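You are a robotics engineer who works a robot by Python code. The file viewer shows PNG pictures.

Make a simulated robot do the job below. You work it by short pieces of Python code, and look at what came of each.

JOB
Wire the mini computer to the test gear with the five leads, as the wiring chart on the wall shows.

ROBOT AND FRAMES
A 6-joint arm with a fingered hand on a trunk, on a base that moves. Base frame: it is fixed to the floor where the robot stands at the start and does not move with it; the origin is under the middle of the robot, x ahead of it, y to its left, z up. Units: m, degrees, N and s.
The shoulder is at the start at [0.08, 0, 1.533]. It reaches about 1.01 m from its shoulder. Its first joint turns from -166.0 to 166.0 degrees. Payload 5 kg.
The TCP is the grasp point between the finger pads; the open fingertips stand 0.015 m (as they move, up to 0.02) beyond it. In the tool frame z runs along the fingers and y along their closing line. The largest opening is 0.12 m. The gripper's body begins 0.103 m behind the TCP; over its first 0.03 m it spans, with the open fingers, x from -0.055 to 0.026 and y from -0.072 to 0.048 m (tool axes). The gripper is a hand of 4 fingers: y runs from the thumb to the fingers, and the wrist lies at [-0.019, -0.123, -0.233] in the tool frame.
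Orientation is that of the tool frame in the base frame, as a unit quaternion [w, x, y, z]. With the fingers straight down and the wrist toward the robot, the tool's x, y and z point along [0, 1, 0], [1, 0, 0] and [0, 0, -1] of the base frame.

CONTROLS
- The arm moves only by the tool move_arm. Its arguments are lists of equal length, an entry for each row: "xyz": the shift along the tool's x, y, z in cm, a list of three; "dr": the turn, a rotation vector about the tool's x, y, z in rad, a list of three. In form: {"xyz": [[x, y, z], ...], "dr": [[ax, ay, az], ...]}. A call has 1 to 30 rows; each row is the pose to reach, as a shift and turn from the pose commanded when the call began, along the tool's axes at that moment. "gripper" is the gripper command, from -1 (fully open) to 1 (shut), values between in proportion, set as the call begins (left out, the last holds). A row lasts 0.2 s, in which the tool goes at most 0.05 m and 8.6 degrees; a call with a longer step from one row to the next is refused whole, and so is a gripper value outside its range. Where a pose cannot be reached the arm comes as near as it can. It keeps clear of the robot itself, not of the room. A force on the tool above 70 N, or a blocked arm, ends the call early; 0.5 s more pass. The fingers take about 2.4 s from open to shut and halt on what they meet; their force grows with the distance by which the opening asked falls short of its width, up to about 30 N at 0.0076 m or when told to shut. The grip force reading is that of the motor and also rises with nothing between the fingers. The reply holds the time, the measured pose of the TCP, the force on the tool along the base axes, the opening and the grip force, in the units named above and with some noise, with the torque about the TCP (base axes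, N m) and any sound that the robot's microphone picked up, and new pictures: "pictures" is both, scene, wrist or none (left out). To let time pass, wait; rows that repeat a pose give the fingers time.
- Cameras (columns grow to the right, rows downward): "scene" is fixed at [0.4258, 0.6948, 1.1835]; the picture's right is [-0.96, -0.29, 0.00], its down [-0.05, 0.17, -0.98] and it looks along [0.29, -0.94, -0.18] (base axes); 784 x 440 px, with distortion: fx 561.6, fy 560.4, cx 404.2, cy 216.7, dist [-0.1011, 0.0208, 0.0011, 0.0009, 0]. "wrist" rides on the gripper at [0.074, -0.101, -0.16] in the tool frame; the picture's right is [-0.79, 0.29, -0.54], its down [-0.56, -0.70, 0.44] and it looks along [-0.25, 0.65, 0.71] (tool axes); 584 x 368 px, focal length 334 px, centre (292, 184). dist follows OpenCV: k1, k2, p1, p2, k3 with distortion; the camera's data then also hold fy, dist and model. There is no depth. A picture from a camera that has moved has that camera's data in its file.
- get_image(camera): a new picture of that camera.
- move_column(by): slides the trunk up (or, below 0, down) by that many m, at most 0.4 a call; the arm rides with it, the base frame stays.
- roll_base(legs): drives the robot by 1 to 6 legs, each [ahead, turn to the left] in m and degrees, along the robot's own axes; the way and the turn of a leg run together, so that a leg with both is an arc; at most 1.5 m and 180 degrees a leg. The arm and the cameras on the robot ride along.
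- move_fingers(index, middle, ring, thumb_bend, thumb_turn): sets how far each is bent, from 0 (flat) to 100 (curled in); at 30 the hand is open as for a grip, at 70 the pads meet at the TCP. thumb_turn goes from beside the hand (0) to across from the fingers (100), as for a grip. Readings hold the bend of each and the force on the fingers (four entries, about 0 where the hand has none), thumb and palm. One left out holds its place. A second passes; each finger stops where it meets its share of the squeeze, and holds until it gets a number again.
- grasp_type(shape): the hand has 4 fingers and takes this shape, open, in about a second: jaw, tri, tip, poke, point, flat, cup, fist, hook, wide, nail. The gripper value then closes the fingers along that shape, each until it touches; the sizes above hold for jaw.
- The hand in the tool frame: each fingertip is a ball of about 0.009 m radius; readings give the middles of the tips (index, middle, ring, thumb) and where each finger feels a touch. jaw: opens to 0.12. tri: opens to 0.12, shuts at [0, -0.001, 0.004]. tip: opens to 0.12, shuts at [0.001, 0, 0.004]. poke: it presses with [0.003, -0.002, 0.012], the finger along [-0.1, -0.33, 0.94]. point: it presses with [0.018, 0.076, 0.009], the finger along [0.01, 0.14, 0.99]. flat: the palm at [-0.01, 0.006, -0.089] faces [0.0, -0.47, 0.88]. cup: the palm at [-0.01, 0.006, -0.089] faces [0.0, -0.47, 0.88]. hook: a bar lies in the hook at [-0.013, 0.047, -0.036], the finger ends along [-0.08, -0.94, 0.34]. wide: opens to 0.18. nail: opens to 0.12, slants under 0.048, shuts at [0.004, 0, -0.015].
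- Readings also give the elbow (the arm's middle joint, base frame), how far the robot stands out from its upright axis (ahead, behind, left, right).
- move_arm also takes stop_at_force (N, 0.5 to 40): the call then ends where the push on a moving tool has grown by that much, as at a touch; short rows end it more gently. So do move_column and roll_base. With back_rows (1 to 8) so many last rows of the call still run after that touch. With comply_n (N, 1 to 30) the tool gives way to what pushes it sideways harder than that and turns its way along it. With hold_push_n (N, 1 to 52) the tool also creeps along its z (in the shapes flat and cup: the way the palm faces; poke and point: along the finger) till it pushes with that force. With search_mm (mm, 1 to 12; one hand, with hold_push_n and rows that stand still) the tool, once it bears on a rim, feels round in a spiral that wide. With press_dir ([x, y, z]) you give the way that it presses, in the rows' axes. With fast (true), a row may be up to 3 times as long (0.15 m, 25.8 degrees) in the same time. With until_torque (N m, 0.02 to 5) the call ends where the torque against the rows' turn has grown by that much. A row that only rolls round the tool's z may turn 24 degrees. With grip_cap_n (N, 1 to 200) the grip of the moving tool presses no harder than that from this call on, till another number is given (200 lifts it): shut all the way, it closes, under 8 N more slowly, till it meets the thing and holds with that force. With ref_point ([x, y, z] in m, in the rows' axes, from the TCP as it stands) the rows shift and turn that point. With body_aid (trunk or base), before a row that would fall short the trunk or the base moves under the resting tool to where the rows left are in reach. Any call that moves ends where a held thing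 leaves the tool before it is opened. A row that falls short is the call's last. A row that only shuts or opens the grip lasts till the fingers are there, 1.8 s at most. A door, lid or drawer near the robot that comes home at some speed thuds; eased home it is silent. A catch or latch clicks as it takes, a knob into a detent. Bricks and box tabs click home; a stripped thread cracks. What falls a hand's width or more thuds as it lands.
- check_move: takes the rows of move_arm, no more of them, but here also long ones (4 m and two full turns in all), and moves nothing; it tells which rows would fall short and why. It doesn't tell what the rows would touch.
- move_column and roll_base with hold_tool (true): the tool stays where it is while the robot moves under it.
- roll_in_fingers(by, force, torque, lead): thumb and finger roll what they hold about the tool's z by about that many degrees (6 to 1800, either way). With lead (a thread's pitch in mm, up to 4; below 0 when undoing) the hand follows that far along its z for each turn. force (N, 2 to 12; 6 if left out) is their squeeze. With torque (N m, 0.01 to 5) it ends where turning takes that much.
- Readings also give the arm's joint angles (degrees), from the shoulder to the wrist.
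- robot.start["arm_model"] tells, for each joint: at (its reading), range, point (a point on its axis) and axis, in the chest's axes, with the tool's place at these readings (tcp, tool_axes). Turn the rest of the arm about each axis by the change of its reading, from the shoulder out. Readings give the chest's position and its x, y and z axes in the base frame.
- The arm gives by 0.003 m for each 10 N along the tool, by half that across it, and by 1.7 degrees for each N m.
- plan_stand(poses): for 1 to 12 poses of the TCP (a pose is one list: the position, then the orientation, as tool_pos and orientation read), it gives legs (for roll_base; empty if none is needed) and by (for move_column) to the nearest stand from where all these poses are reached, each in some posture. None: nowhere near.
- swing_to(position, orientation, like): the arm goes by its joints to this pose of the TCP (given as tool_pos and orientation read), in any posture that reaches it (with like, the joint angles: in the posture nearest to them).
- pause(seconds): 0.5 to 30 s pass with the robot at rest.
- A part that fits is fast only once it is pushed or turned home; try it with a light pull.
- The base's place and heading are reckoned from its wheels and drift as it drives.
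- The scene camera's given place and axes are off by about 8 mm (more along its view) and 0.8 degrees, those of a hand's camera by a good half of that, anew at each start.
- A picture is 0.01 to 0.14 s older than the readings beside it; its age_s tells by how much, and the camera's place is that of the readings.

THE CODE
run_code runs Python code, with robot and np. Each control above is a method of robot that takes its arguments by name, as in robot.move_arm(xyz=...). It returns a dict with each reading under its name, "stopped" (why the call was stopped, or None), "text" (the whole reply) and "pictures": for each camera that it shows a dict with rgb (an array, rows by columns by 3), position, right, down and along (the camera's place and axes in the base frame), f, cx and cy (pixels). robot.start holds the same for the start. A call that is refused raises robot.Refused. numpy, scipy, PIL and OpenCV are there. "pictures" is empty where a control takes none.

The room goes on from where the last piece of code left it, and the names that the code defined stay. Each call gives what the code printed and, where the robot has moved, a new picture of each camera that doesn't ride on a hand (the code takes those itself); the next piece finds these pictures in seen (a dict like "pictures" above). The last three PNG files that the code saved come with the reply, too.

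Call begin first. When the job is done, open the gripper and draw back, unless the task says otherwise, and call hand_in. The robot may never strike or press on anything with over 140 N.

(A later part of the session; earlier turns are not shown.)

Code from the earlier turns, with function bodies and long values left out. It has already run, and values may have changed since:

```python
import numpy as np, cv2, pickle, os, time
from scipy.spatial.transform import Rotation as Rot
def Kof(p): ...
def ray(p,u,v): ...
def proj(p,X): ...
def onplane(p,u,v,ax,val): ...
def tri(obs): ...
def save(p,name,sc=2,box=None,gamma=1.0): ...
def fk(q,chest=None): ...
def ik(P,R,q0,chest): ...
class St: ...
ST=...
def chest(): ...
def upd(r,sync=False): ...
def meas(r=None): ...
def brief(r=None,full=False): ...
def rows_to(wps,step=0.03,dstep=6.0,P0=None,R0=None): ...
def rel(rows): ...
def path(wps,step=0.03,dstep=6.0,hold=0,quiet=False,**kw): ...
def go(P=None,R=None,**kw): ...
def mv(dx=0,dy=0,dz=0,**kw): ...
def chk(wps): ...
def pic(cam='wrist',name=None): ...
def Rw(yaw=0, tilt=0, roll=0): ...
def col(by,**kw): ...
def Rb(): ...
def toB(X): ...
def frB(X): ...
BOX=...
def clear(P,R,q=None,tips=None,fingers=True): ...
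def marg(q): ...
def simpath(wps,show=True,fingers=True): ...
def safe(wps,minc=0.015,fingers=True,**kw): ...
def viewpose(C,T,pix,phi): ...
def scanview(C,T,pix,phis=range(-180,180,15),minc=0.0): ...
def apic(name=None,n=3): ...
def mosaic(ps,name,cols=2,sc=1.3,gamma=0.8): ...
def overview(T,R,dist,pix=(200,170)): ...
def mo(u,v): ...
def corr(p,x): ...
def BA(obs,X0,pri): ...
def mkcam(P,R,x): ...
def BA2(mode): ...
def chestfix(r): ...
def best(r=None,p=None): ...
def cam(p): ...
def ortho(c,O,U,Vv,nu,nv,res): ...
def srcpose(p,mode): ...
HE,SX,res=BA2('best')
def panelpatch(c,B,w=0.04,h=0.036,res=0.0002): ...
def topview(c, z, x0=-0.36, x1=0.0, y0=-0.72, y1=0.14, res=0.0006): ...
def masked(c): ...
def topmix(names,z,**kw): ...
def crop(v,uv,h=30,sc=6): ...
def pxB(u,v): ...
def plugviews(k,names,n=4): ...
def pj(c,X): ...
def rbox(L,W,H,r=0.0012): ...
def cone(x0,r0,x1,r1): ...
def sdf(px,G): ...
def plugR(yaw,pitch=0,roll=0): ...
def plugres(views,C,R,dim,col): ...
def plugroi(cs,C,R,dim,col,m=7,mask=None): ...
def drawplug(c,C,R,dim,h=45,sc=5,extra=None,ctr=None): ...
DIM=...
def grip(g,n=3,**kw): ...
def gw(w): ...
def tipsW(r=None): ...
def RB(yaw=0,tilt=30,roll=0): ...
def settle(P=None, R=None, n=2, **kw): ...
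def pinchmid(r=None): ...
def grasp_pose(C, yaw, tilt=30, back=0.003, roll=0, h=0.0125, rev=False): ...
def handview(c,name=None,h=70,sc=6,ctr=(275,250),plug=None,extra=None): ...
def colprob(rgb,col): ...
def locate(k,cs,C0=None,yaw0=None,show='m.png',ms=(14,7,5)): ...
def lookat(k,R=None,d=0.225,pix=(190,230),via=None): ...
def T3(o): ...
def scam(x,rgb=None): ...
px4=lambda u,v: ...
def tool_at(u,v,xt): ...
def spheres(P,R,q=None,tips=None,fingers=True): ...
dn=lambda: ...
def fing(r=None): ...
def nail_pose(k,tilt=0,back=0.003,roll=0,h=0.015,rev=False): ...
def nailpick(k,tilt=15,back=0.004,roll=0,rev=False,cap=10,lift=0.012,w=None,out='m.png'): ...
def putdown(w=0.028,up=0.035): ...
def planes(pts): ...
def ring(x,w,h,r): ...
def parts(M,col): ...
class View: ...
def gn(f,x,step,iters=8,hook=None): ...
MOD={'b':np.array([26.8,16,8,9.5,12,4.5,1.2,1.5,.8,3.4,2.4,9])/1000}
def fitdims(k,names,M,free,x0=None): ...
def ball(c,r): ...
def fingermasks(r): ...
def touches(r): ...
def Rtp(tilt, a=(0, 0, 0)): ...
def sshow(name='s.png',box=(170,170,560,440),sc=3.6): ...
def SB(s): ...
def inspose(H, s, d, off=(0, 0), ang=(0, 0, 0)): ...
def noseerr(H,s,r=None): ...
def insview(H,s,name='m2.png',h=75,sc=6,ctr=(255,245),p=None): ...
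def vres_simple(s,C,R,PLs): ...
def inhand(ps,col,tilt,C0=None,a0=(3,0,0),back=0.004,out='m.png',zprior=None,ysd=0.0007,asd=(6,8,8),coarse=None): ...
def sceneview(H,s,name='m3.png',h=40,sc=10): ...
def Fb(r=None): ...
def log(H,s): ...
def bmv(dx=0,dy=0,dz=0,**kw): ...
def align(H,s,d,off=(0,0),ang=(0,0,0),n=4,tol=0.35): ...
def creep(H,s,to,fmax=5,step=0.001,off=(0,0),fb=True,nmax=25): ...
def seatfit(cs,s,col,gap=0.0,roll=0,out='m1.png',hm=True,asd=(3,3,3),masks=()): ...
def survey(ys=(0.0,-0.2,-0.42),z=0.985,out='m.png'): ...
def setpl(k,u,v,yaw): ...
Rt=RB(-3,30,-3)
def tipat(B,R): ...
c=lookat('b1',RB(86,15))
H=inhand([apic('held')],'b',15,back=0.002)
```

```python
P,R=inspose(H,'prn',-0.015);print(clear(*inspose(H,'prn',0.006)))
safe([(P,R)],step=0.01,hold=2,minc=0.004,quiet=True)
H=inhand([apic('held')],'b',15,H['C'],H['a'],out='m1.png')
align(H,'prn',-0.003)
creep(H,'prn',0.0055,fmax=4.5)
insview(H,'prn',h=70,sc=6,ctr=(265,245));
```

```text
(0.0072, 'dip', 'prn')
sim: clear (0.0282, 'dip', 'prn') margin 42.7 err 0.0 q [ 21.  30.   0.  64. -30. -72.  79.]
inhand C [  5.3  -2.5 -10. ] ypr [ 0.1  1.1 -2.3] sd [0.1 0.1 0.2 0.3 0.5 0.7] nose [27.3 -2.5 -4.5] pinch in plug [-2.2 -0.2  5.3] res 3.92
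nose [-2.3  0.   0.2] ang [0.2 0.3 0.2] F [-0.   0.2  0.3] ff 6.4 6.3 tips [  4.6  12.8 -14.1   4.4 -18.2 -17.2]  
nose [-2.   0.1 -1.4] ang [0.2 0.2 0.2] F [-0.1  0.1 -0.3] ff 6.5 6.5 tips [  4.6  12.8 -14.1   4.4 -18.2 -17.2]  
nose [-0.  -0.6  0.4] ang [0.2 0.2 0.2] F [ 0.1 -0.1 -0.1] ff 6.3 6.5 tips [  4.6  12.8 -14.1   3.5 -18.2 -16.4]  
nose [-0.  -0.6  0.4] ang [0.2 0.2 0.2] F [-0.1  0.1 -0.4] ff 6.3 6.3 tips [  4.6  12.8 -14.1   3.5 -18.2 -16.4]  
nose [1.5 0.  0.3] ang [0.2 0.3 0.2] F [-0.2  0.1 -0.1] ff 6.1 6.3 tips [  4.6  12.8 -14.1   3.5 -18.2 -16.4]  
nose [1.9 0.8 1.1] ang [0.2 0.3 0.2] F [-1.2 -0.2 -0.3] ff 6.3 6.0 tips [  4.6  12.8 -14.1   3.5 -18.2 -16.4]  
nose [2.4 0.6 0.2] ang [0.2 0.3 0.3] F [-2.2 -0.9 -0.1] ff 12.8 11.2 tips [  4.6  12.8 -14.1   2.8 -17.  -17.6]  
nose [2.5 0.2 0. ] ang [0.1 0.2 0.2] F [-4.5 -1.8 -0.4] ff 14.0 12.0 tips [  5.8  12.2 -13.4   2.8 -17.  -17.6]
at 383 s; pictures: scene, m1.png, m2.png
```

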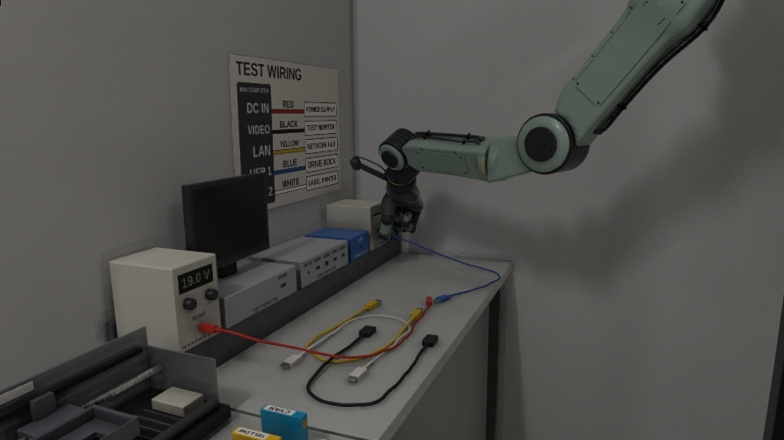

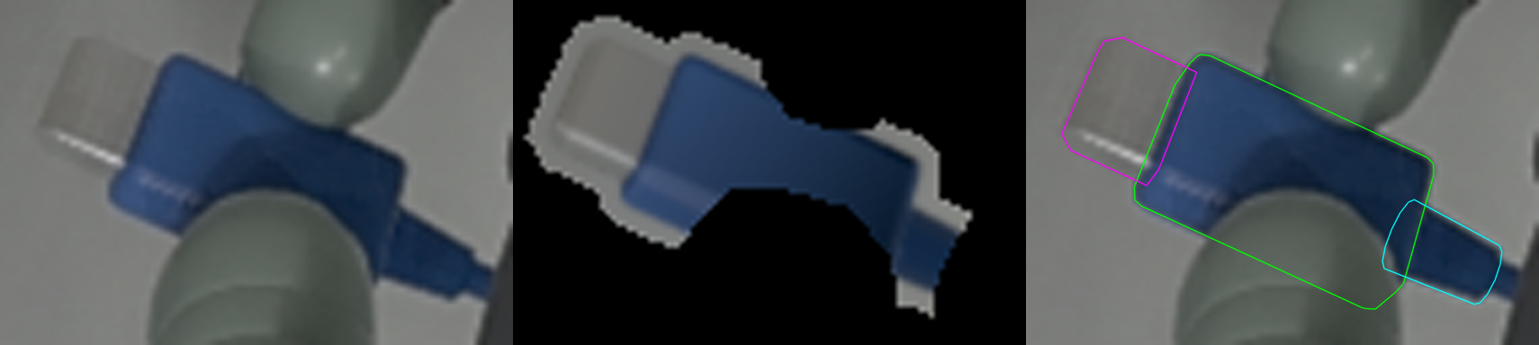

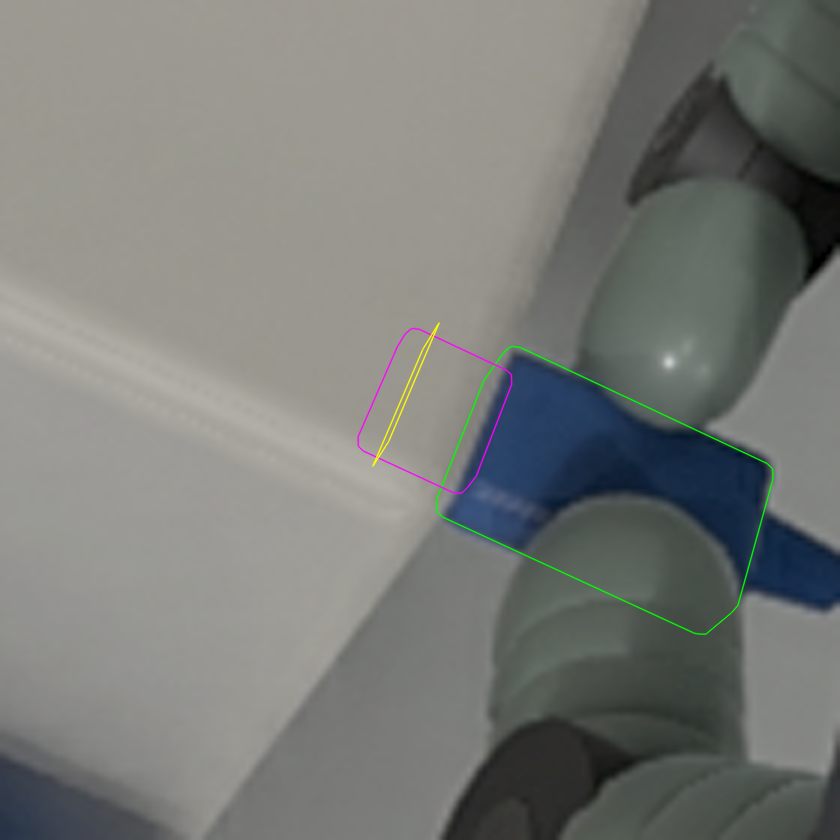

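```python
src=r'''
def heard(r=None): return [l for l in (r or ST.last)['text'].split('\n') if 'heard' in l]
def depth(H,s):
    return noseerr(H,s)[0][0]+min(0,Fb()[0])*0.17
def push(H,s,to,fmax=8,step=0.0008,nmax=22,gain=0.0004,stop_snap=True):
    for i in range(nmax):
        F=Fb()
        if depth(H,s)>=to*1000 or -F[0]>fmax or ST.last['stopped']: break
        lat=np.sign(F[1:])*np.maximum(np.abs(F[1:])-0.4,0);c=np.clip(lat*gain,-0.0007,0.0007)
        bmv(step*(0.3 if np.abs(lat).max()>0.8+0.1*abs(F[0]) else 1),*c,hold=3);print('d %.1f'%depth(H,s),end=' ');log(H,s)
        if stop_snap and heard(): return True
'''
open('lib15.py','w').write(src); exec(src)
push(H,'prn',0.005,fmax=8)
insview(H,'prn',h=70,sc=6,ctr=(265,245));
```

```text
d 1.7 nose [ 2.5  0.2 -0.5] ang [0.1 0.2 0.2] F [-4.8 -1.7  0.1] ff 14.1 12.2 tips [  5.8  12.2 -13.4   2.8 -17.  -17.6]  
d 2.8 nose [ 3.7 -0.6  0.5] ang [0.2 0.3 0.2] F [-5.2 -1.7  0.1] ff 13.7 12.5 tips [  5.8  12.2 -13.4   2.8 -17.  -17.6]  
d 2.9 nose [ 3.7 -0.6  0.5] ang [0.2 0.3 0.2] F [-4.9 -0.9  0. ] ff 13.6 12.6 tips [  5.8  12.2 -13.4   2.8 -17.  -17.6]  
d 3.5 nose [ 4.4 -1.2  0.4] ang [0.1 0.3 0.2] F [-5.5 -0.8  0.3] ff 13.2 12.5 tips [  5.7  11.4 -14.2   2.8 -17.  -17.6]  
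d 3.4 nose [ 4.3 -1.1  0.4] ang [0.2 0.2 0.2] F [-5.6 -0.6  0.4] ff 13.2 13.1 tips [  5.7  11.4 -14.2   2.8 -17.  -17.6]  
d 4.7 nose [ 5.9 -1.8  1.1] ang [0.2 0.3 0.2] F [-6.8 -0.3  0.7] ff 13.2 13.1 tips [  5.7  11.4 -14.2   2.8 -17.  -17.6]  
d 4.8 nose [ 6.  -1.4 -0.2] ang [0.2 0.3 0.2] F [-7.5 -0.   0.4] ff 13.0 13.5 tips [  5.7  11.4 -14.2   2.8 -17.  -17.6]  
d 5.2 nose [ 6.5 -1.6  0.2] ang [0.2 0.3 0.2] F [-7.7  0.1  0.7] ff 12.9 13.7 tips [  5.7  11.4 -14.2   2.8 -17.  -17.6]
at 390 s; pictures: scene, m2.png
```

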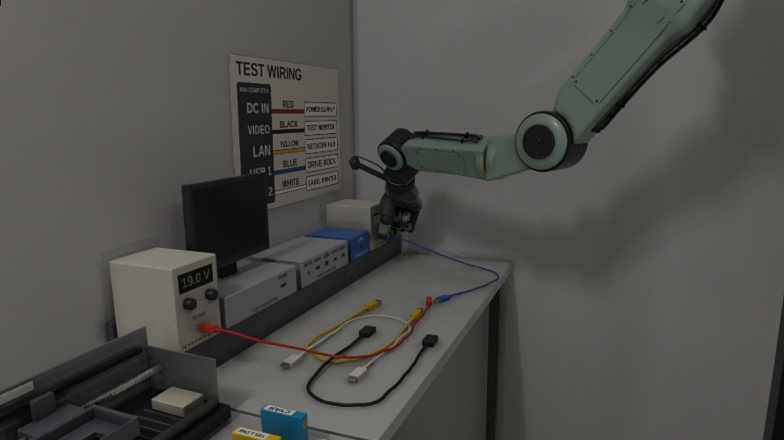

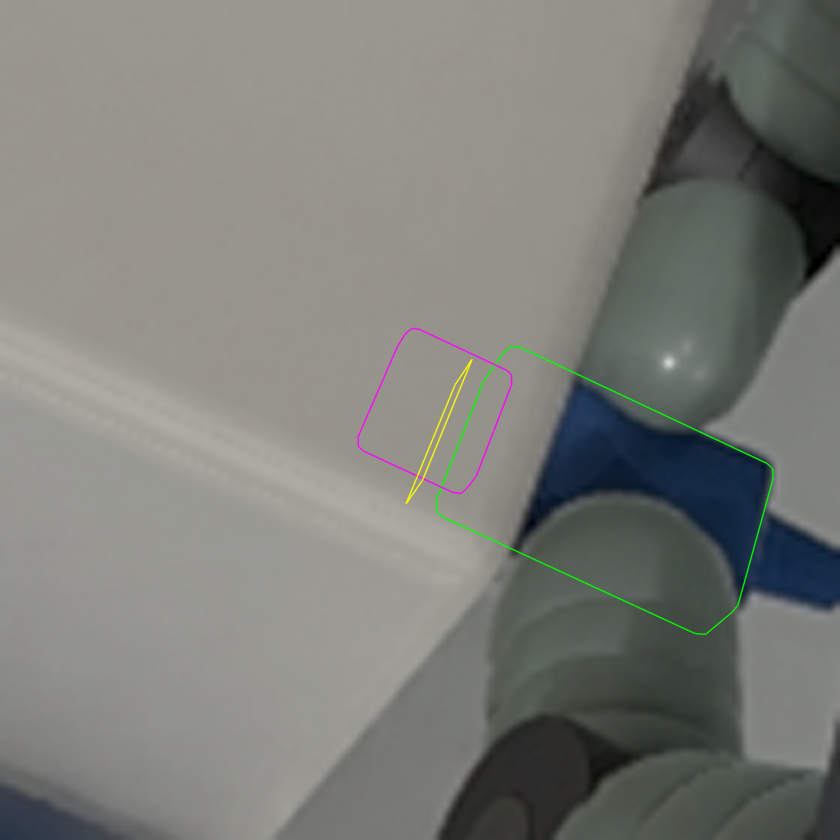

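```python
def relax(H,s):
    for i in range(4):
        F=Fb()
        if abs(F[0])<1.0: break
        bmv(F[0]*0.00033,0,0,step=0.002,hold=3)
    log(H,s)
relax(H,'prn')
grip(gw(0.026),6);log(H,'prn')
bmv(-0.004,0,0.012,step=0.004);bmv(-0.025,0,0.045,step=0.012)
safe([(frB((-0.085,-0.56,0.955)),RB(5,32))],quiet=True,minc=0.01)
upd(robot.grasp_type(shape='tip'));grip(gw(0.027),10,grip_cap_n=200);fing()
safe([(frB((-0.075,-0.575,0.925)),RB(5,40))],quiet=True,minc=0.01,hold=2)
c1=cam(apic());save(c1,'w.png',gamma=.8)
Cp,Rp=seatfit([c1],'prn','b',gap=0.0038,asd=(6,6,4))
```

```text
nose [ 4.4 -0.8  0.7] ang [0.2 0.3 0.2] F [-0.   1.   0.6] ff 7.1 8.0 tips [  4.8  12.  -14.4   6.  -16.6 -15.8]  
nose [ 4.2 -1.2  0.8] ang [0.2 0.3 0.2] F [ 0.3  0.1 -0. ] ff 0.0 0.0 tips [  4.2  23.3 -15.4   2.8 -22.6 -16.2]  
sim: clear (0.0572, 'dip', 'prn') margin 40.4 err 0.0 q [ 27.  14.   0.  94. -20. -66.  72.]
  tips [0.0012, 0.021, 0.0053] [0.0002, -0.0224, 0.003] ff [0.1, 0.1, 0.0, 0.1, 0.0, 0.0] w 0.0262 [] 
sim: clear (0.0604, 'idx', 'prn') margin 58.6 err 0.0 q [ 29.  13.   0.  88. -17. -51.  76.]
seat prn front [-5.1 -0.2  0.2] ypr [ 0.1 -1.   0.6]
at 405 s; pictures: scene, w.png, m1.png
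```

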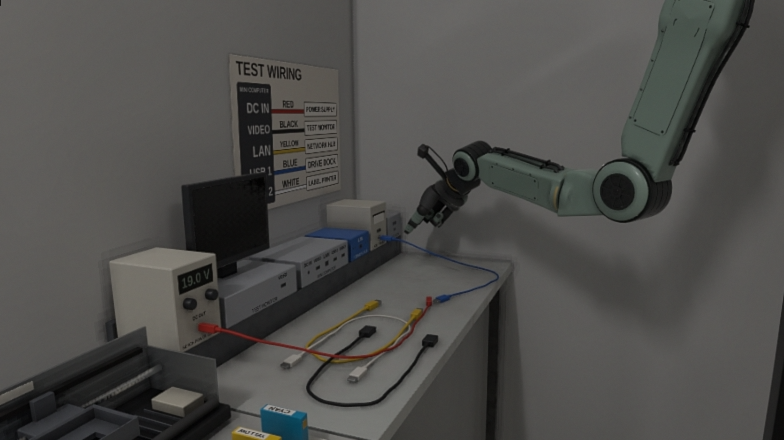

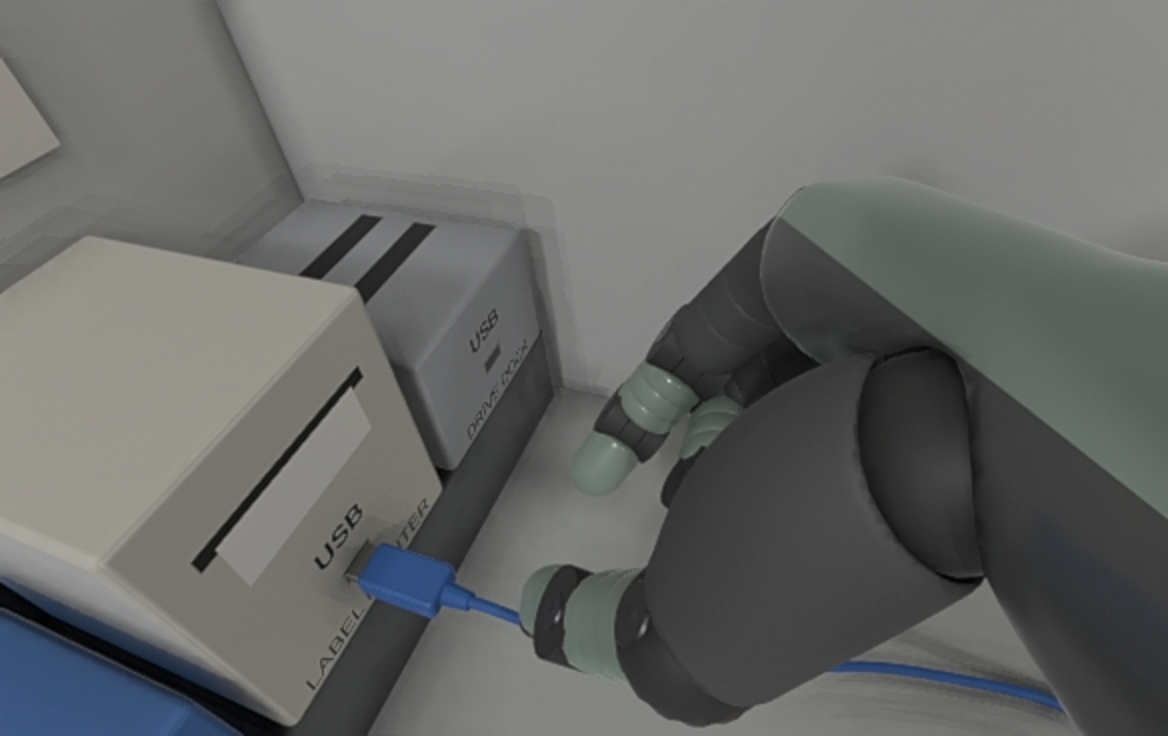

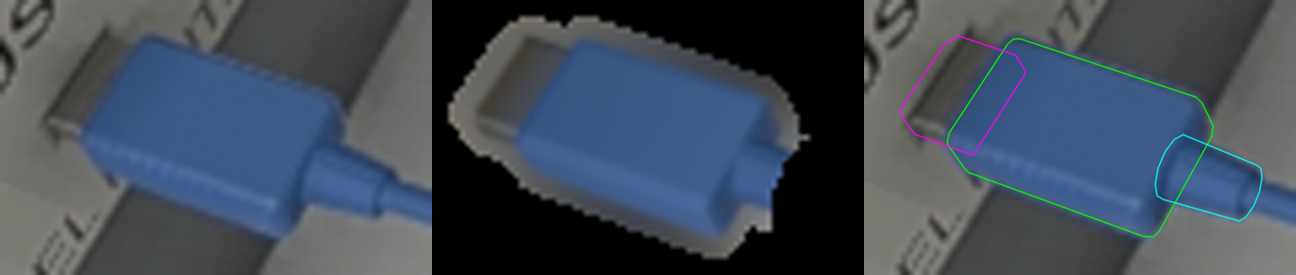

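```python
src=r'''
def tipgrasp(Cp,Rp,col,back=0.004,dz=-0.001,tilt=30,yaw=-5,roll=-1,caps=(4,8,12),out='m.png'):
    R=Rp@Rw(yaw,tilt,roll);m=np.array([0.0008,-0.0012,0.004])
    P=Cp+Rp@[-back,0,dz]-R@m
    safe([(P+Rb()@[-0.012,0,0.025],R),(P+Rb()@[0,0,0.012],R)],quiet=True,minc=0.003,step=0.015)
    print('settle',settle(P,R,step=0.005,n=3));print('tips in plug',((tipsW()[[0,3]]-Cp)@Rp*1000).round(1).tolist(),ST.last['finger forces'])
    ims=[handview(cam(apic(n=1)),sc=4,plug=(Cp,Rp,DIM[col]))]
    for cap in caps:
        grip(1,8 if cap==caps[0] else 5,grip_cap_n=cap);fing();print('tips in plug',((tipsW()[[0,3]]-Cp)@Rp*1000).round(1).tolist(),Fb().round(1))
    ims.append(handview(cam(apic('held')),sc=4,plug=(Cp,Rp,DIM[col])));mosaic(ims,out,2,1.1,1)
    P,R=best();Rr=R.T@Rp;C=R.T@(Cp-P);a=Rot.from_matrix(Rw(0,tilt)@Rr).as_euler('ZYX',degrees=True)*[1,-1,1]
    return dict(C=C,a=a,R=Rr,nose=C+Rr@[MOD[col][0]/2+MOD[col][3],0,0],tilt=tilt,col=col)
'''
open('lib16.py','w').write(src); exec(src)
H=tipgrasp(Cp,Rb(),'b');print(H)
```

```text
sim: clear (0.0122, 'thumb', 'prn') margin 48.7 err 0.0 q [ 20.  24.   0.  73. -34. -64.  93.]
settle [0.5056 0.1974 0.7005]
tips in plug [[-5.0, -22.7, -0.9], [-2.7, 21.5, -0.1]] [0.1, 0.0, 0.0, 0.0, 0.0, 0.0]
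  tips [0.002, 0.015, 0.0051] [0.0004, -0.0162, 0.0025] ff [3.5, 0.0, 0.0, 0.0, 3.3, 0.0] w 0.0113 ['touch: [[0.0013, 0.0079, 0.0049], -, -, [0.0006, -0.0081, 0.0039]]'] 
tips in plug [[-3.5, -15.4, -1.1], [-3.5, 16.0, -0.3]] [0.1 0.  0.2]
  tips [0.002, 0.015, 0.0051] [0.0006, -0.0146, 0.0021] ff [7.2, 0.1, 0.1, 0.0, 6.9, 0.0] w 0.0117 ['touch: [[0.0019, 0.0073, 0.0046], -, -, [0.0008, -0.0094, 0.004]]'] 
tips in plug [[-3.6, -15.4, -1.2], [-3.7, 14.4, 0.1]] [-0.2 -0.4  0.2]
  tips [0.002, 0.015, 0.0051] [0.0006, -0.0146, 0.0021] ff [11.1, 0.0, 0.0, 0.0, 11.4, 0.1] w 0.0111 ['touch: [[0.0023, 0.0082, 0.0038], -, -, [0.001, -0.0073, 0.0041]]'] 
tips in plug [[-3.5, -15.3, -1.2], [-3.7, 14.4, 0.2]] [-0.4  0.1  0. ]
{'C': array([ 0.0046, -0.0006,  0.0049]), 'a': array([ 4.9254, -0.0901,  1.1162]), 'R': array([[ 0.862 , -0.0646,  0.5027],
       [-0.0859, -0.9961,  0.0193],
       [ 0.4995, -0.0598, -0.8642]]), 'nose': array([ 0.0241, -0.0025,  0.0162]), 'tilt': 30, 'col': 'b'}
at 414 s; pictures: scene, m.png
```

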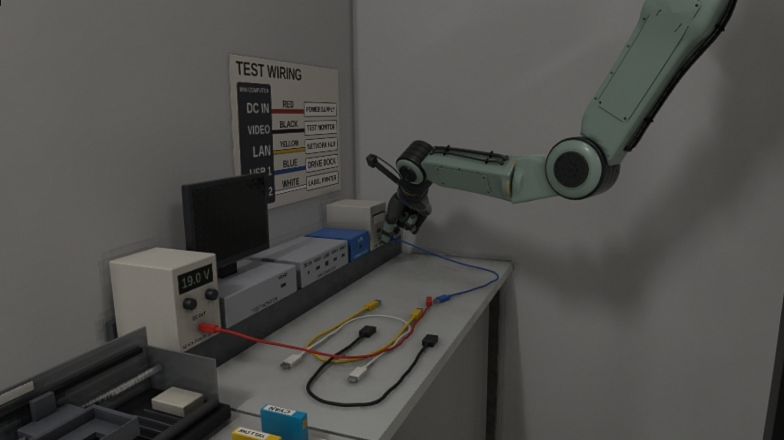

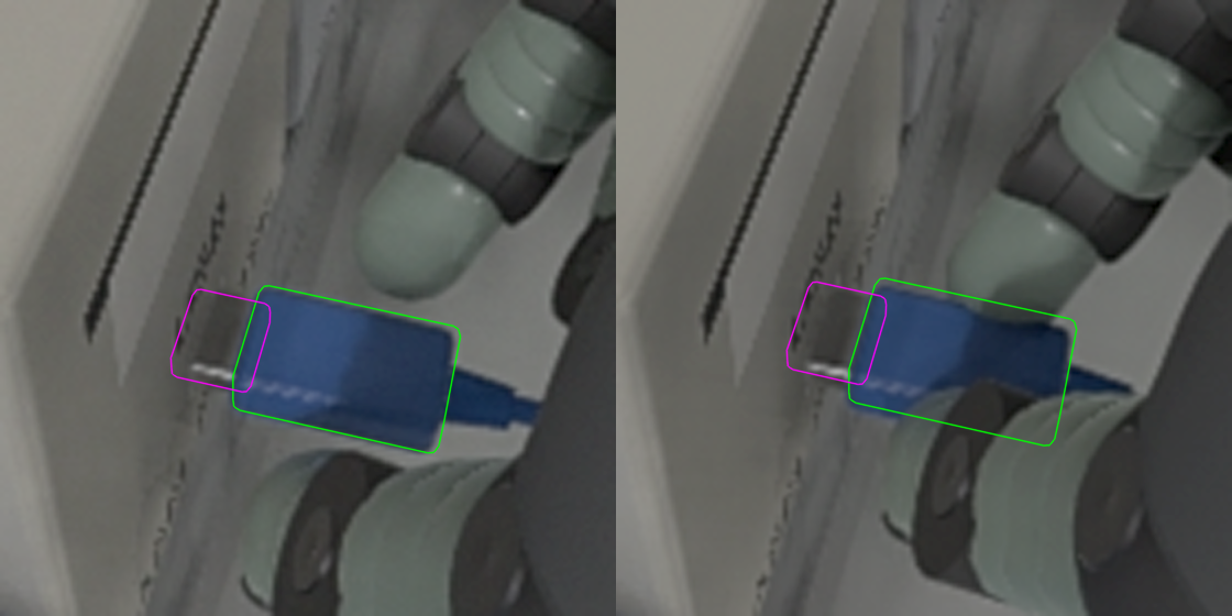

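```python
H0=inhand([ST.pics['held']],'b',30,H['C'],H['a'],out=None,zprior=-0.0005);log(H0,'prn');Pcmd=ST.P.copy()
for i in range(3): bmv(-0.002,0,0,hold=2);log(H0,'prn')
bmv(-0.012,0,0,step=0.004,hold=2);log(H0,'prn');fing()
H=inhand([apic('held')],'b',30,H0['C'],H0['a'],out='m1.png',zprior=-0.0005)
upd(robot.pause(seconds=3));fing()
H=inhand([apic('held')],'b',30,H['C'],H['a'],out='m2.png',zprior=-0.0005)
```

```text
inhand C [ 4.3 -1.1  6. ] ypr [8.3 7.5 0.1] sd [0.1 0.2 0.3 0.5 0.8 1. ] nose [25.  -4.4 14.6] pinch in plug [-3.9 -0.9  1.1] res 4.53
nose [3.8 1.7 2.3] ang [ 3.6  7.5 -1.1] F [-0.4  0.1  0. ] ff 11.1 11.4 tips [  2.   15.    5.1   0.6 -14.6   2.1]  
nose [3.3 1.2 3.6] ang [ 3.6  7.7 -1.1] F [ 2.9  0.2 -0.2] ff 10.9 11.1 tips [  2.   15.    5.1   1.  -15.9   3.1]  
nose [-0.7  0.   3.7] ang [ 3.5  7.7 -1.1] F [ 0.1  0.1 -0.1] ff 11.2 11.3 tips [  2.   15.    5.1  -0.1 -15.6   2.7]  
nose [-2.6  0.9  3.6] ang [ 3.5  7.6 -1.1] F [-0.2  0.1  0.1] ff 11.3 11.4 tips [  2.   15.    5.1  -0.1 -15.6   2.7]  
nose [-15.    1.1   2.6] ang [ 3.5  7.6 -1. ] F [-0.5 -0.1  0.3] ff 11.2 11.3 tips [  2.   15.    5.1  -0.1 -15.6   2.7]  
  tips [0.002, 0.015, 0.0051] [-0.0001, -0.0156, 0.0027] ff [11.2, 0.1, 0.1, 0.0, 11.3, 0.0] w 0.0111 ['touch: [[0.0019, 0.0083, 0.0036], -, -, [0.0011, -0.0071, 0.0035]]'] 
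inhand C [ 4.1 -0.9  6.5] ypr [ 6.   5.8 -0.3] sd [0.1 0.2 0.2 0.4 0.7 0.9] nose [24.6 -3.2 15.7] pinch in plug [-4.  -0.3  1.1] res 4.32
  tips [0.002, 0.015, 0.0051] [-0.0001, -0.0156, 0.0027] ff [11.2, 0.0, 0.0, 0.0, 11.3, 0.1] w 0.0111 ['touch: [[0.0017, 0.0085, 0.0039], -, -, [0.0006, -0.0076, 0.0041]]'] 
inhand C [ 4.1 -0.9  6.5] ypr [ 6.   5.8 -0.3] sd [0.1 0.2 0.3 0.4 0.7 0.9] nose [24.6 -3.2 15.7] pinch in plug [-4.  -0.3  1.1] res 4.2
at 421 s; pictures: scene, m1.png, m2.png
```

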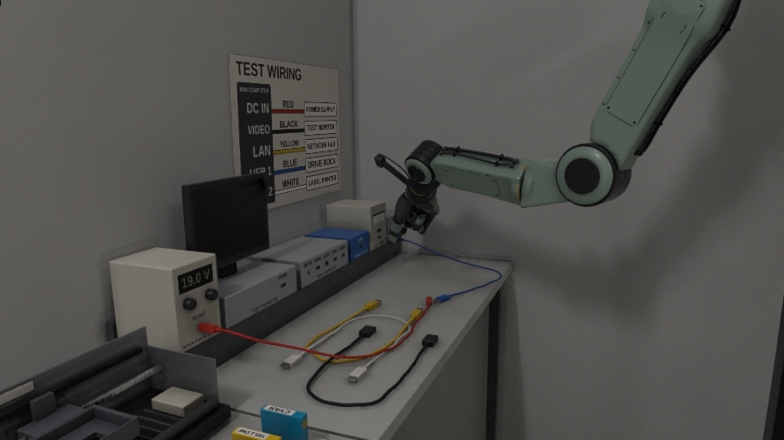

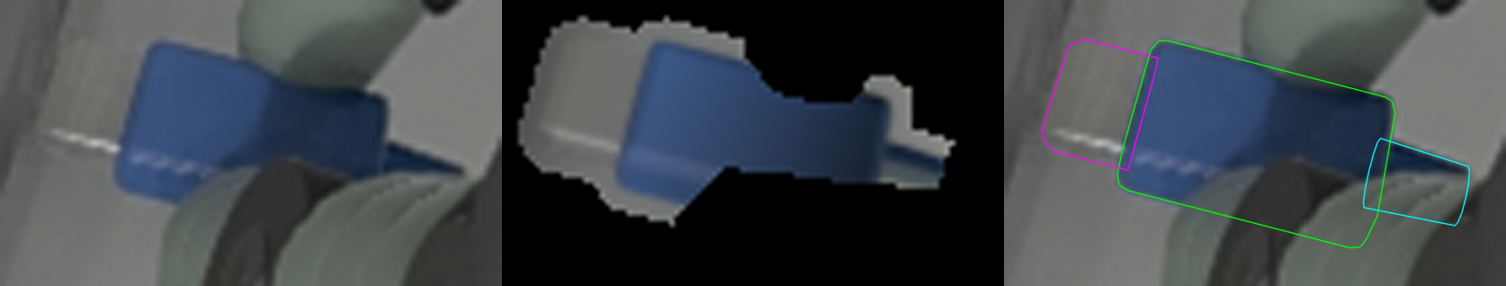

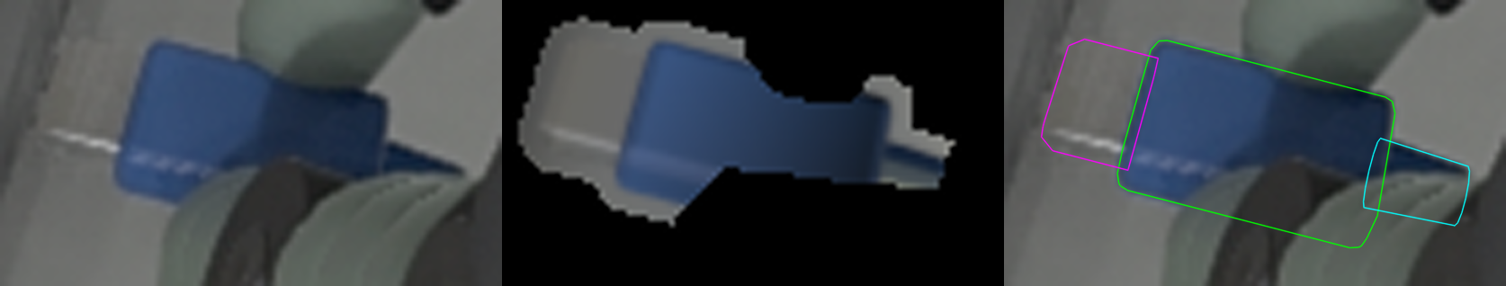

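```python
src=open('lib12.py').read().replace("asd=(6,8,8),coarse=None","asd=(6,8,8),coarse=None,am=(0,0,0)").replace("x[3:]/np.array(asd)]","(x[3:]-np.array(am))/np.array(asd)]")
open('lib12.py','w').write(src);exec(src)
ids=[k for k,p in ST.pics.items() if isinstance(k,int) and 'dist' not in p][-3:];print(ids)
pin,pout=ST.pics[ids[0]],ST.pics[ids[2]]
Hk=dict(C=np.array([0.0046,-0.0006,0.0049]),a=np.array([4.9,-0.6,1.1]))
Ha=inhand([pin],'b',30,Hk['C'],Hk['a'],out=None,zprior=0.0,am=Hk['a'],asd=(.1,.1,.3))
Hb=inhand([pout],'b',30,Ha['C'],Ha['a'],out=None,zprior=0.0,am=Hk['a'],asd=(.1,5,.3))
c0_=mkcam(np.zeros(3),np.eye(3),HE)
mosaic([drawplug(dict(c0_,rgb=p['rgb']),Ha['C'],Ha['R'],DIM['b'],45,8,None,(275,255)) for p in(pin,pout)],'m.png',2,1,1)
print(noseerr(Ha,'prn',pin['last']))
```

```text
[121, 122, 123]
inhand C [ 4.5 -1.1  6. ] ypr [ 4.9 -0.6  1.1] sd [0.1 0.2 0.2 0.1 0.1 0.3] nose [23.9 -3.1 17.5] pinch in plug [-4.1 -1.2  0.5] res 4.59
inhand C [ 4.  -0.8  6.7] ypr [4.9 3.7 1. ] sd [0.1 0.2 0.3 0.1 0.4 0.3] nose [24.2 -2.7 16.7] pinch in plug [-4.  -0.3  1.2] res 4.25
(array([ 4.1568,  0.2994, -0.78  ]), array([-0.0742, -0.4685, -0.0401]))
at 421 s; pictures: m.png
```

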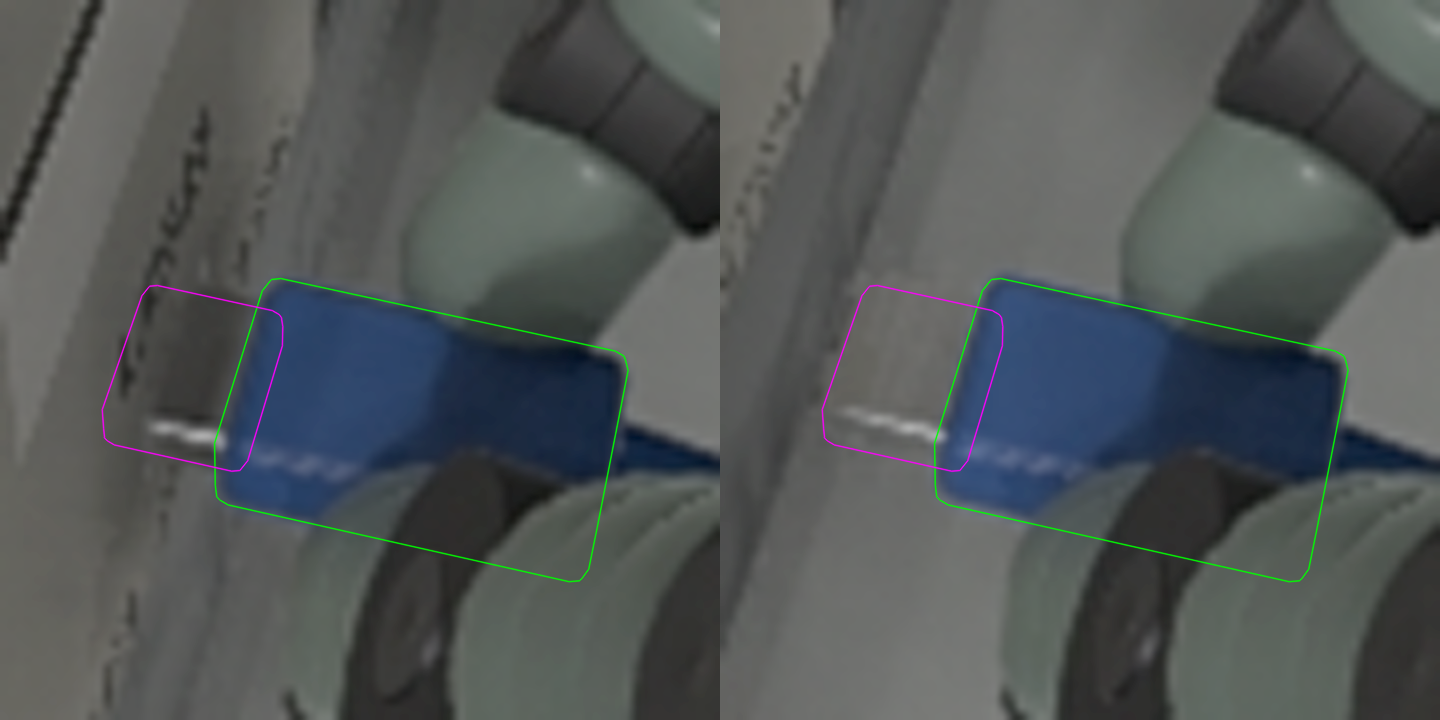

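```python
BOX['side']=[(-2,-1,0),(0.5,-0.706,2)]
H=dict(Hb);H['a']=np.array([4.9,2.5,1.0]);H['R']=Rtp(30,H['a'])
P,R=inspose(H,'dock',-0.012,off=(0.004,0));print(clear(*inspose(H,'dock',0.009)))
safe([(P,R)],step=0.01,hold=2,minc=0.004,quiet=True,stop_at_force=5);log(H,'dock')
mosaic([drawplug(dict(c0_,rgb=p['rgb']),Hb['C'],Hb['R'],DIM['b'],45,8,None,(275,255)) for p in(pout,apic())],'m.png',2,1,1)
OFF=(-0.0003,-0.0004)
align(H,'dock',-0.003,off=OFF)
creep(H,'dock',0.002,fmax=2,off=OFF)
insview(H,'dock',h=70,sc=6,ctr=(265,245));
```

```text
(0.008, 'thumb', 'dock')
sim: clear (0.0141, 'pip', 'side') margin 53.5 err 0.0 q [ 29.  29.   0.  64. -31. -57.  85.]
nose [-12.    5.2  -2. ] ang [ 0.1 -0.1  0.2] F [-0.3 -0.1  0.2] ff 11.3 11.4 tips [  2.1  14.7   4.8   1.  -15.1   3.6]  
nose [-3.  -0.4 -0.1] ang [ 0.2 -0.   0.1] F [-0.1 -0.2  0. ] ff 11.9 11.7 tips [  2.4  14.    5.4   0.5 -16.4   3.2]  
nose [-1.4 -0.  -0.4] ang [ 0.2 -0.1  0.1] F [ 0.  -0.6 -0.1] ff 11.7 11.6 tips [  2.4  14.    5.4   0.5 -16.4   3.2]  
nose [-1.9 -0.9 -1.3] ang [ 0.2 -0.1  0.2] F [-0.3 -0.3  0. ] ff 11.7 11.8 tips [  2.4  14.    5.4   0.5 -16.4   3.2]  
nose [-0.2 -0.6  0.1] ang [ 0.2 -0.   0.1] F [0.7 0.1 0.1] ff 11.5 11.4 tips [  3.8  14.5   3.4   1.1 -16.2   3.8]  
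nose [ 0.4 -1.  -0.4] ang [ 0.2 -0.1  0.1] F [-0.3  0.   0. ] ff 11.4 11.4 tips [  3.8  14.5   3.4   1.1 -16.2   3.8]  
nose [ 1.6 -0.5 -0.7] ang [ 0.1 -0.1  0.1] F [-1.  -0.2  0.2] ff 10.6 10.5 tips [  2.1  14.1   4.8   0.  -15.4   3.9]  
nose [ 2.6  0.2 -0.3] ang [ 0.1 -0.   0.2] F [-1.7  0.1  0.1] ff 10.7 10.5 tips [  2.1  14.1   4.8   0.  -15.4   3.9]
at 433 s; pictures: scene, m.png, m2.png
```

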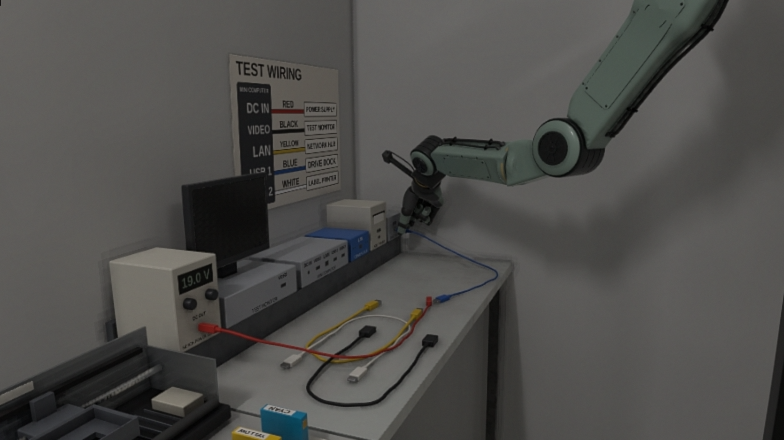

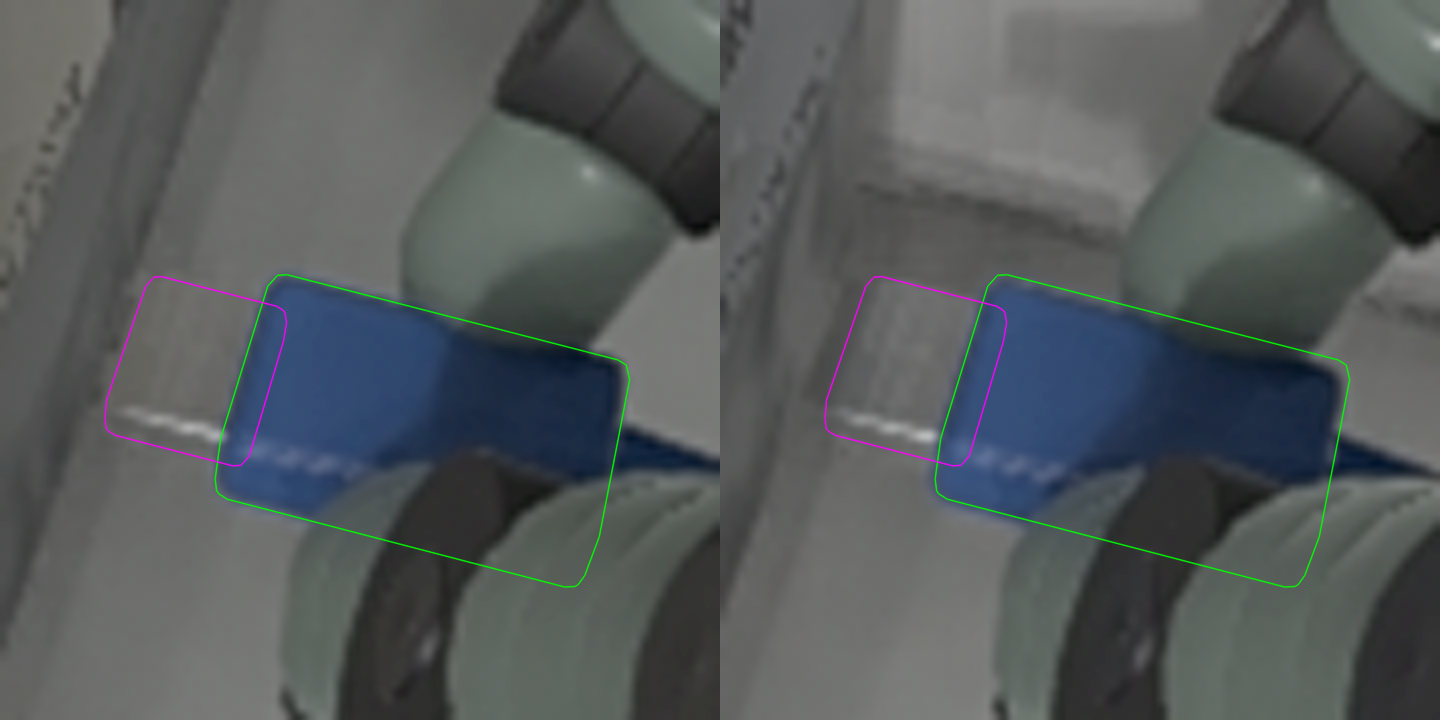

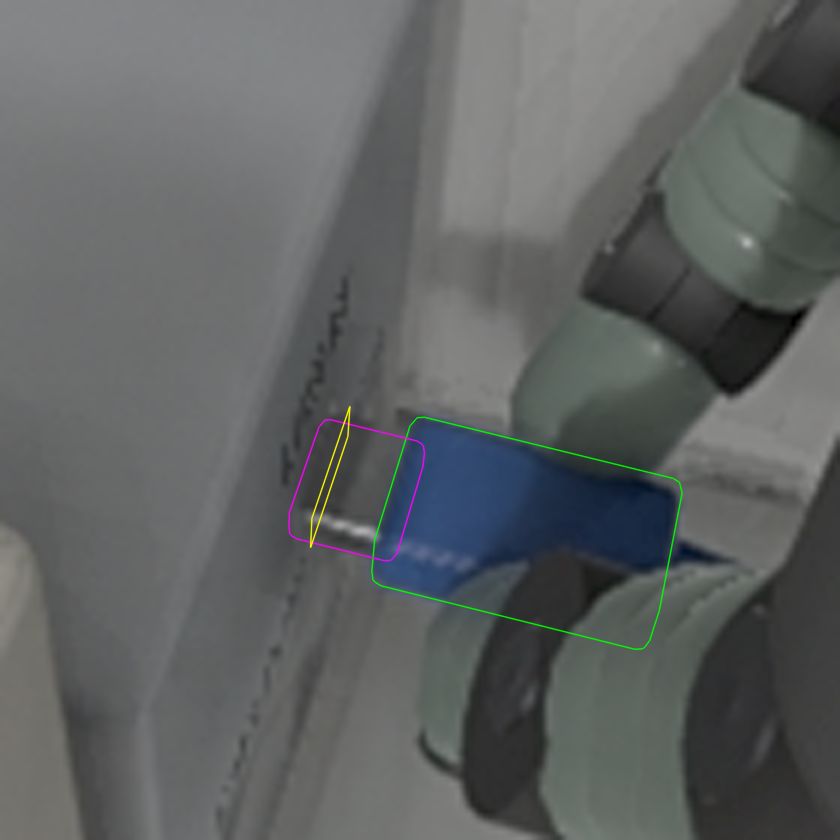

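```python
push(H,'dock',0.0035,fmax=5)
grip(1,5,grip_cap_n=20);log(H,'dock')
print(push(H,'dock',0.0095,fmax=18,step=0.001))
insview(H,'dock',h=70,sc=6,ctr=(265,245));
```

```text
d 2.2 nose [ 2.5 -0.2 -0.5] ang [ 0.1 -0.1  0.1] F [-1.9 -0.1  0.2] ff 10.8 10.4 tips [  2.1  14.1   4.8   0.  -15.4   3.9]  
d 3.1 nose [ 3.7 -0.6  0.3] ang [ 0.1 -0.1  0.2] F [-3.6 -0.1  0.4] ff 10.8 10.6 tips [  2.1  14.1   4.8   0.4 -15.    3. ]  
d 3.0 nose [ 3.7 -0.6  0.3] ang [ 0.1 -0.1  0.2] F [-3.7 -0.5  0.1] ff 10.8 10.6 tips [  2.1  14.1   4.8   0.4 -15.    3. ]  
d 4.0 nose [ 4.8 -0.8 -0.2] ang [ 0.1 -0.1  0.1] F [-4.9 -1.2  0.4] ff 11.7 11.0 tips [  2.1  14.1   4.8  -1.9 -15.2   3.4]  
nose [ 4.3 -0.1 -1.4] ang [ 0.1 -0.2  0.2] F [-5.  -0.3  0.1] ff 18.9 19.0 tips [  2.1  14.1   4.8  -1.2 -14.1   2. ]  
d 3.6 nose [ 4.6 -0.6 -0.9] ang [ 0.1 -0.2  0.1] F [-5.6  0.   0.2] ff 19.0 18.5 tips [  2.1  14.1   4.8  -1.2 -14.1   2. ]  
d 5.3 nose [ 6.4 -0.  -0.6] ang [ 0.1 -0.2  0.1] F [-6.5 -0.4  0.3] ff 18.7 18.8 tips [  2.1  14.1   4.8  -1.2 -14.1   2. ]  
d 4.9 nose [ 6.3 -0.2 -2.1] ang [ 0.2 -0.3  0.1] F [-8.3 -0.1  0.3] ff 18.6 19.1 tips [  2.1  14.1   4.8  -0.9 -14.    3.3]  
d 5.9 nose [ 7.5 -0.5 -1.2] ang [ 0.1 -0.2  0.2] F [-9.5 -0.3  0.2] ff 18.6 19.1 tips [  2.1  14.1   4.8  -0.9 -14.    3.3]  
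d 6.2 nose [ 7.9  0.1 -1.1] ang [ 0.1 -0.2  0.1] F [-10.1   0.    1. ] ff 19.2 19.3 tips [  2.1  14.1   4.8   0.3 -14.    3.3]  
d 5.8 nose [ 7.7 -0.2 -1.6] ang [-0.  -0.4  0.1] F [-11.1  -0.2   0.8] ff 19.4 19.3 tips [  2.1  14.1   4.8   0.3 -14.    3.3]  
d 7.1 nose [ 9.1 -0.6 -0.7] ang [ 0.1 -0.3  0.1] F [-11.8   0.6   0.6] ff 19.0 19.6 tips [  2.1  14.1   4.8   0.3 -14.    3.3]  
d 10.1 nose [11.7  0.3 -1. ] ang [ 0.2 -0.2  0. ] F [-9.6 -0.2  1.1] ff 19.2 19.2 tips [  2.1  14.1   4.8   0.3 -14.    3.3] ['heard: snap'] 
True
at 445 s; pictures: scene, m2.png
```

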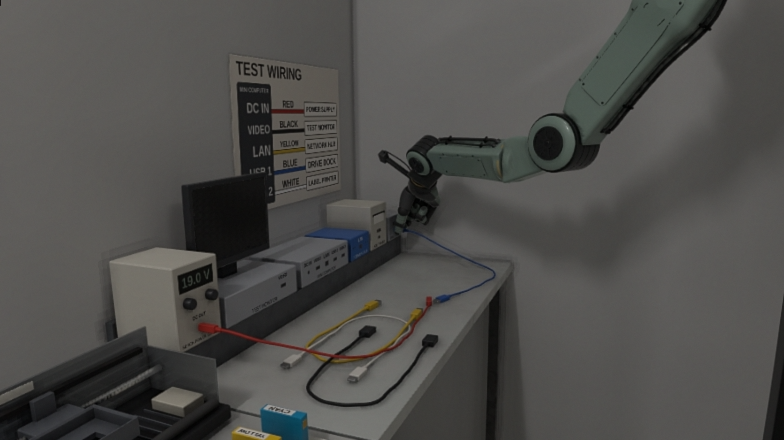

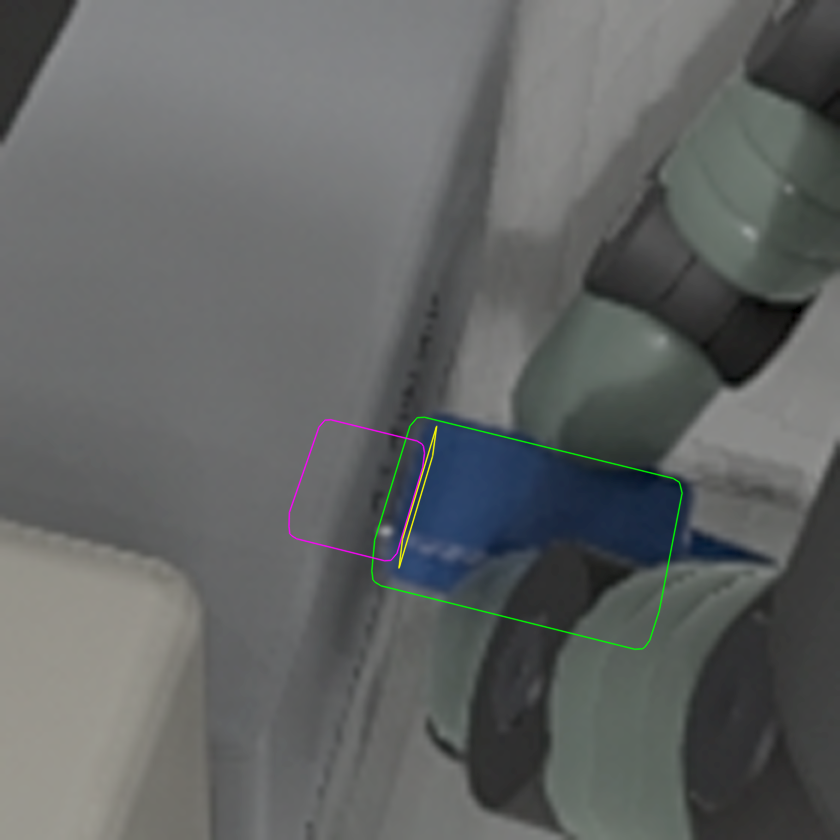

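```python
push(H,'dock',0.014,fmax=14,step=0.001,nmax=4,stop_snap=False)
im1=insview(H,'dock',None,h=50,sc=7,ctr=(265,255))
relax(H,'dock')
grip(gw(0.020),6);log(H,'dock')
bmv(-0.008,0.001,0.014,step=0.004,stop_at_force=4);bmv(-0.02,0.02,0.025,step=0.012)
safe([(frB((-0.085,-0.615,0.935)),RB(10,45))],quiet=True,minc=0.01,hold=2)
c1=cam(apic());save(c1,'w.png',gamma=.8);save(im1,'m.png',1)
seatfit([c1],'dock','b');
```

```text
d 10.1 nose [11.6  0.2 -1.6] ang [ 0.1 -0.4  0.1] F [-9.   0.3  0.6] ff 19.1 19.3 tips [  2.1  14.1   4.8   0.3 -14.    3.3]  
d 10.0 nose [11.6  0.2 -1.6] ang [ 0.1 -0.4  0.1] F [-9.5  0.4  0.6] ff 19.1 19.2 tips [  2.1  14.1   4.8   0.3 -14.    3.3]  
d 10.6 nose [12.5 -0.1 -1.3] ang [ 0.1 -0.3  0.2] F [-11.3   1.1   1.1] ff 18.5 19.8 tips [  2.1  14.1   4.8   0.3 -14.    3.3]  
d 10.3 nose [12.7 -0.7 -1.4] ang [-0.  -0.5  0.2] F [-14.    1.5   1.1] ff 18.2 20.0 tips [  2.1  14.1   4.8   0.3 -14.    3.3]  
nose [10.3  0.8  0.2] ang [0.3 0.  0.1] F [0.8 0.9 1.6] ff 17.9 19.2 tips [  1.8  13.    4.9   2.7 -15.    3.8]  
nose [10.3  1.1 -0.3] ang [ 0.3 -0.   0.1] F [ 0.3 -0.1  0.3] ff 0.1 0.0 tips [  2.1  18.9   4.3   0.7 -20.8   3.6]  
sim: clear (0.0247, 'mcpR', 'side') margin 56.3 err 0.0 q [ 38.  13.   0.  87.  -1. -44.  60.]
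seat dock front [-0.2  0.2 -0. ] ypr [-3.6  6.3 -0.1]
at 458 s; pictures: scene, w.png, m.png, m1.png
```

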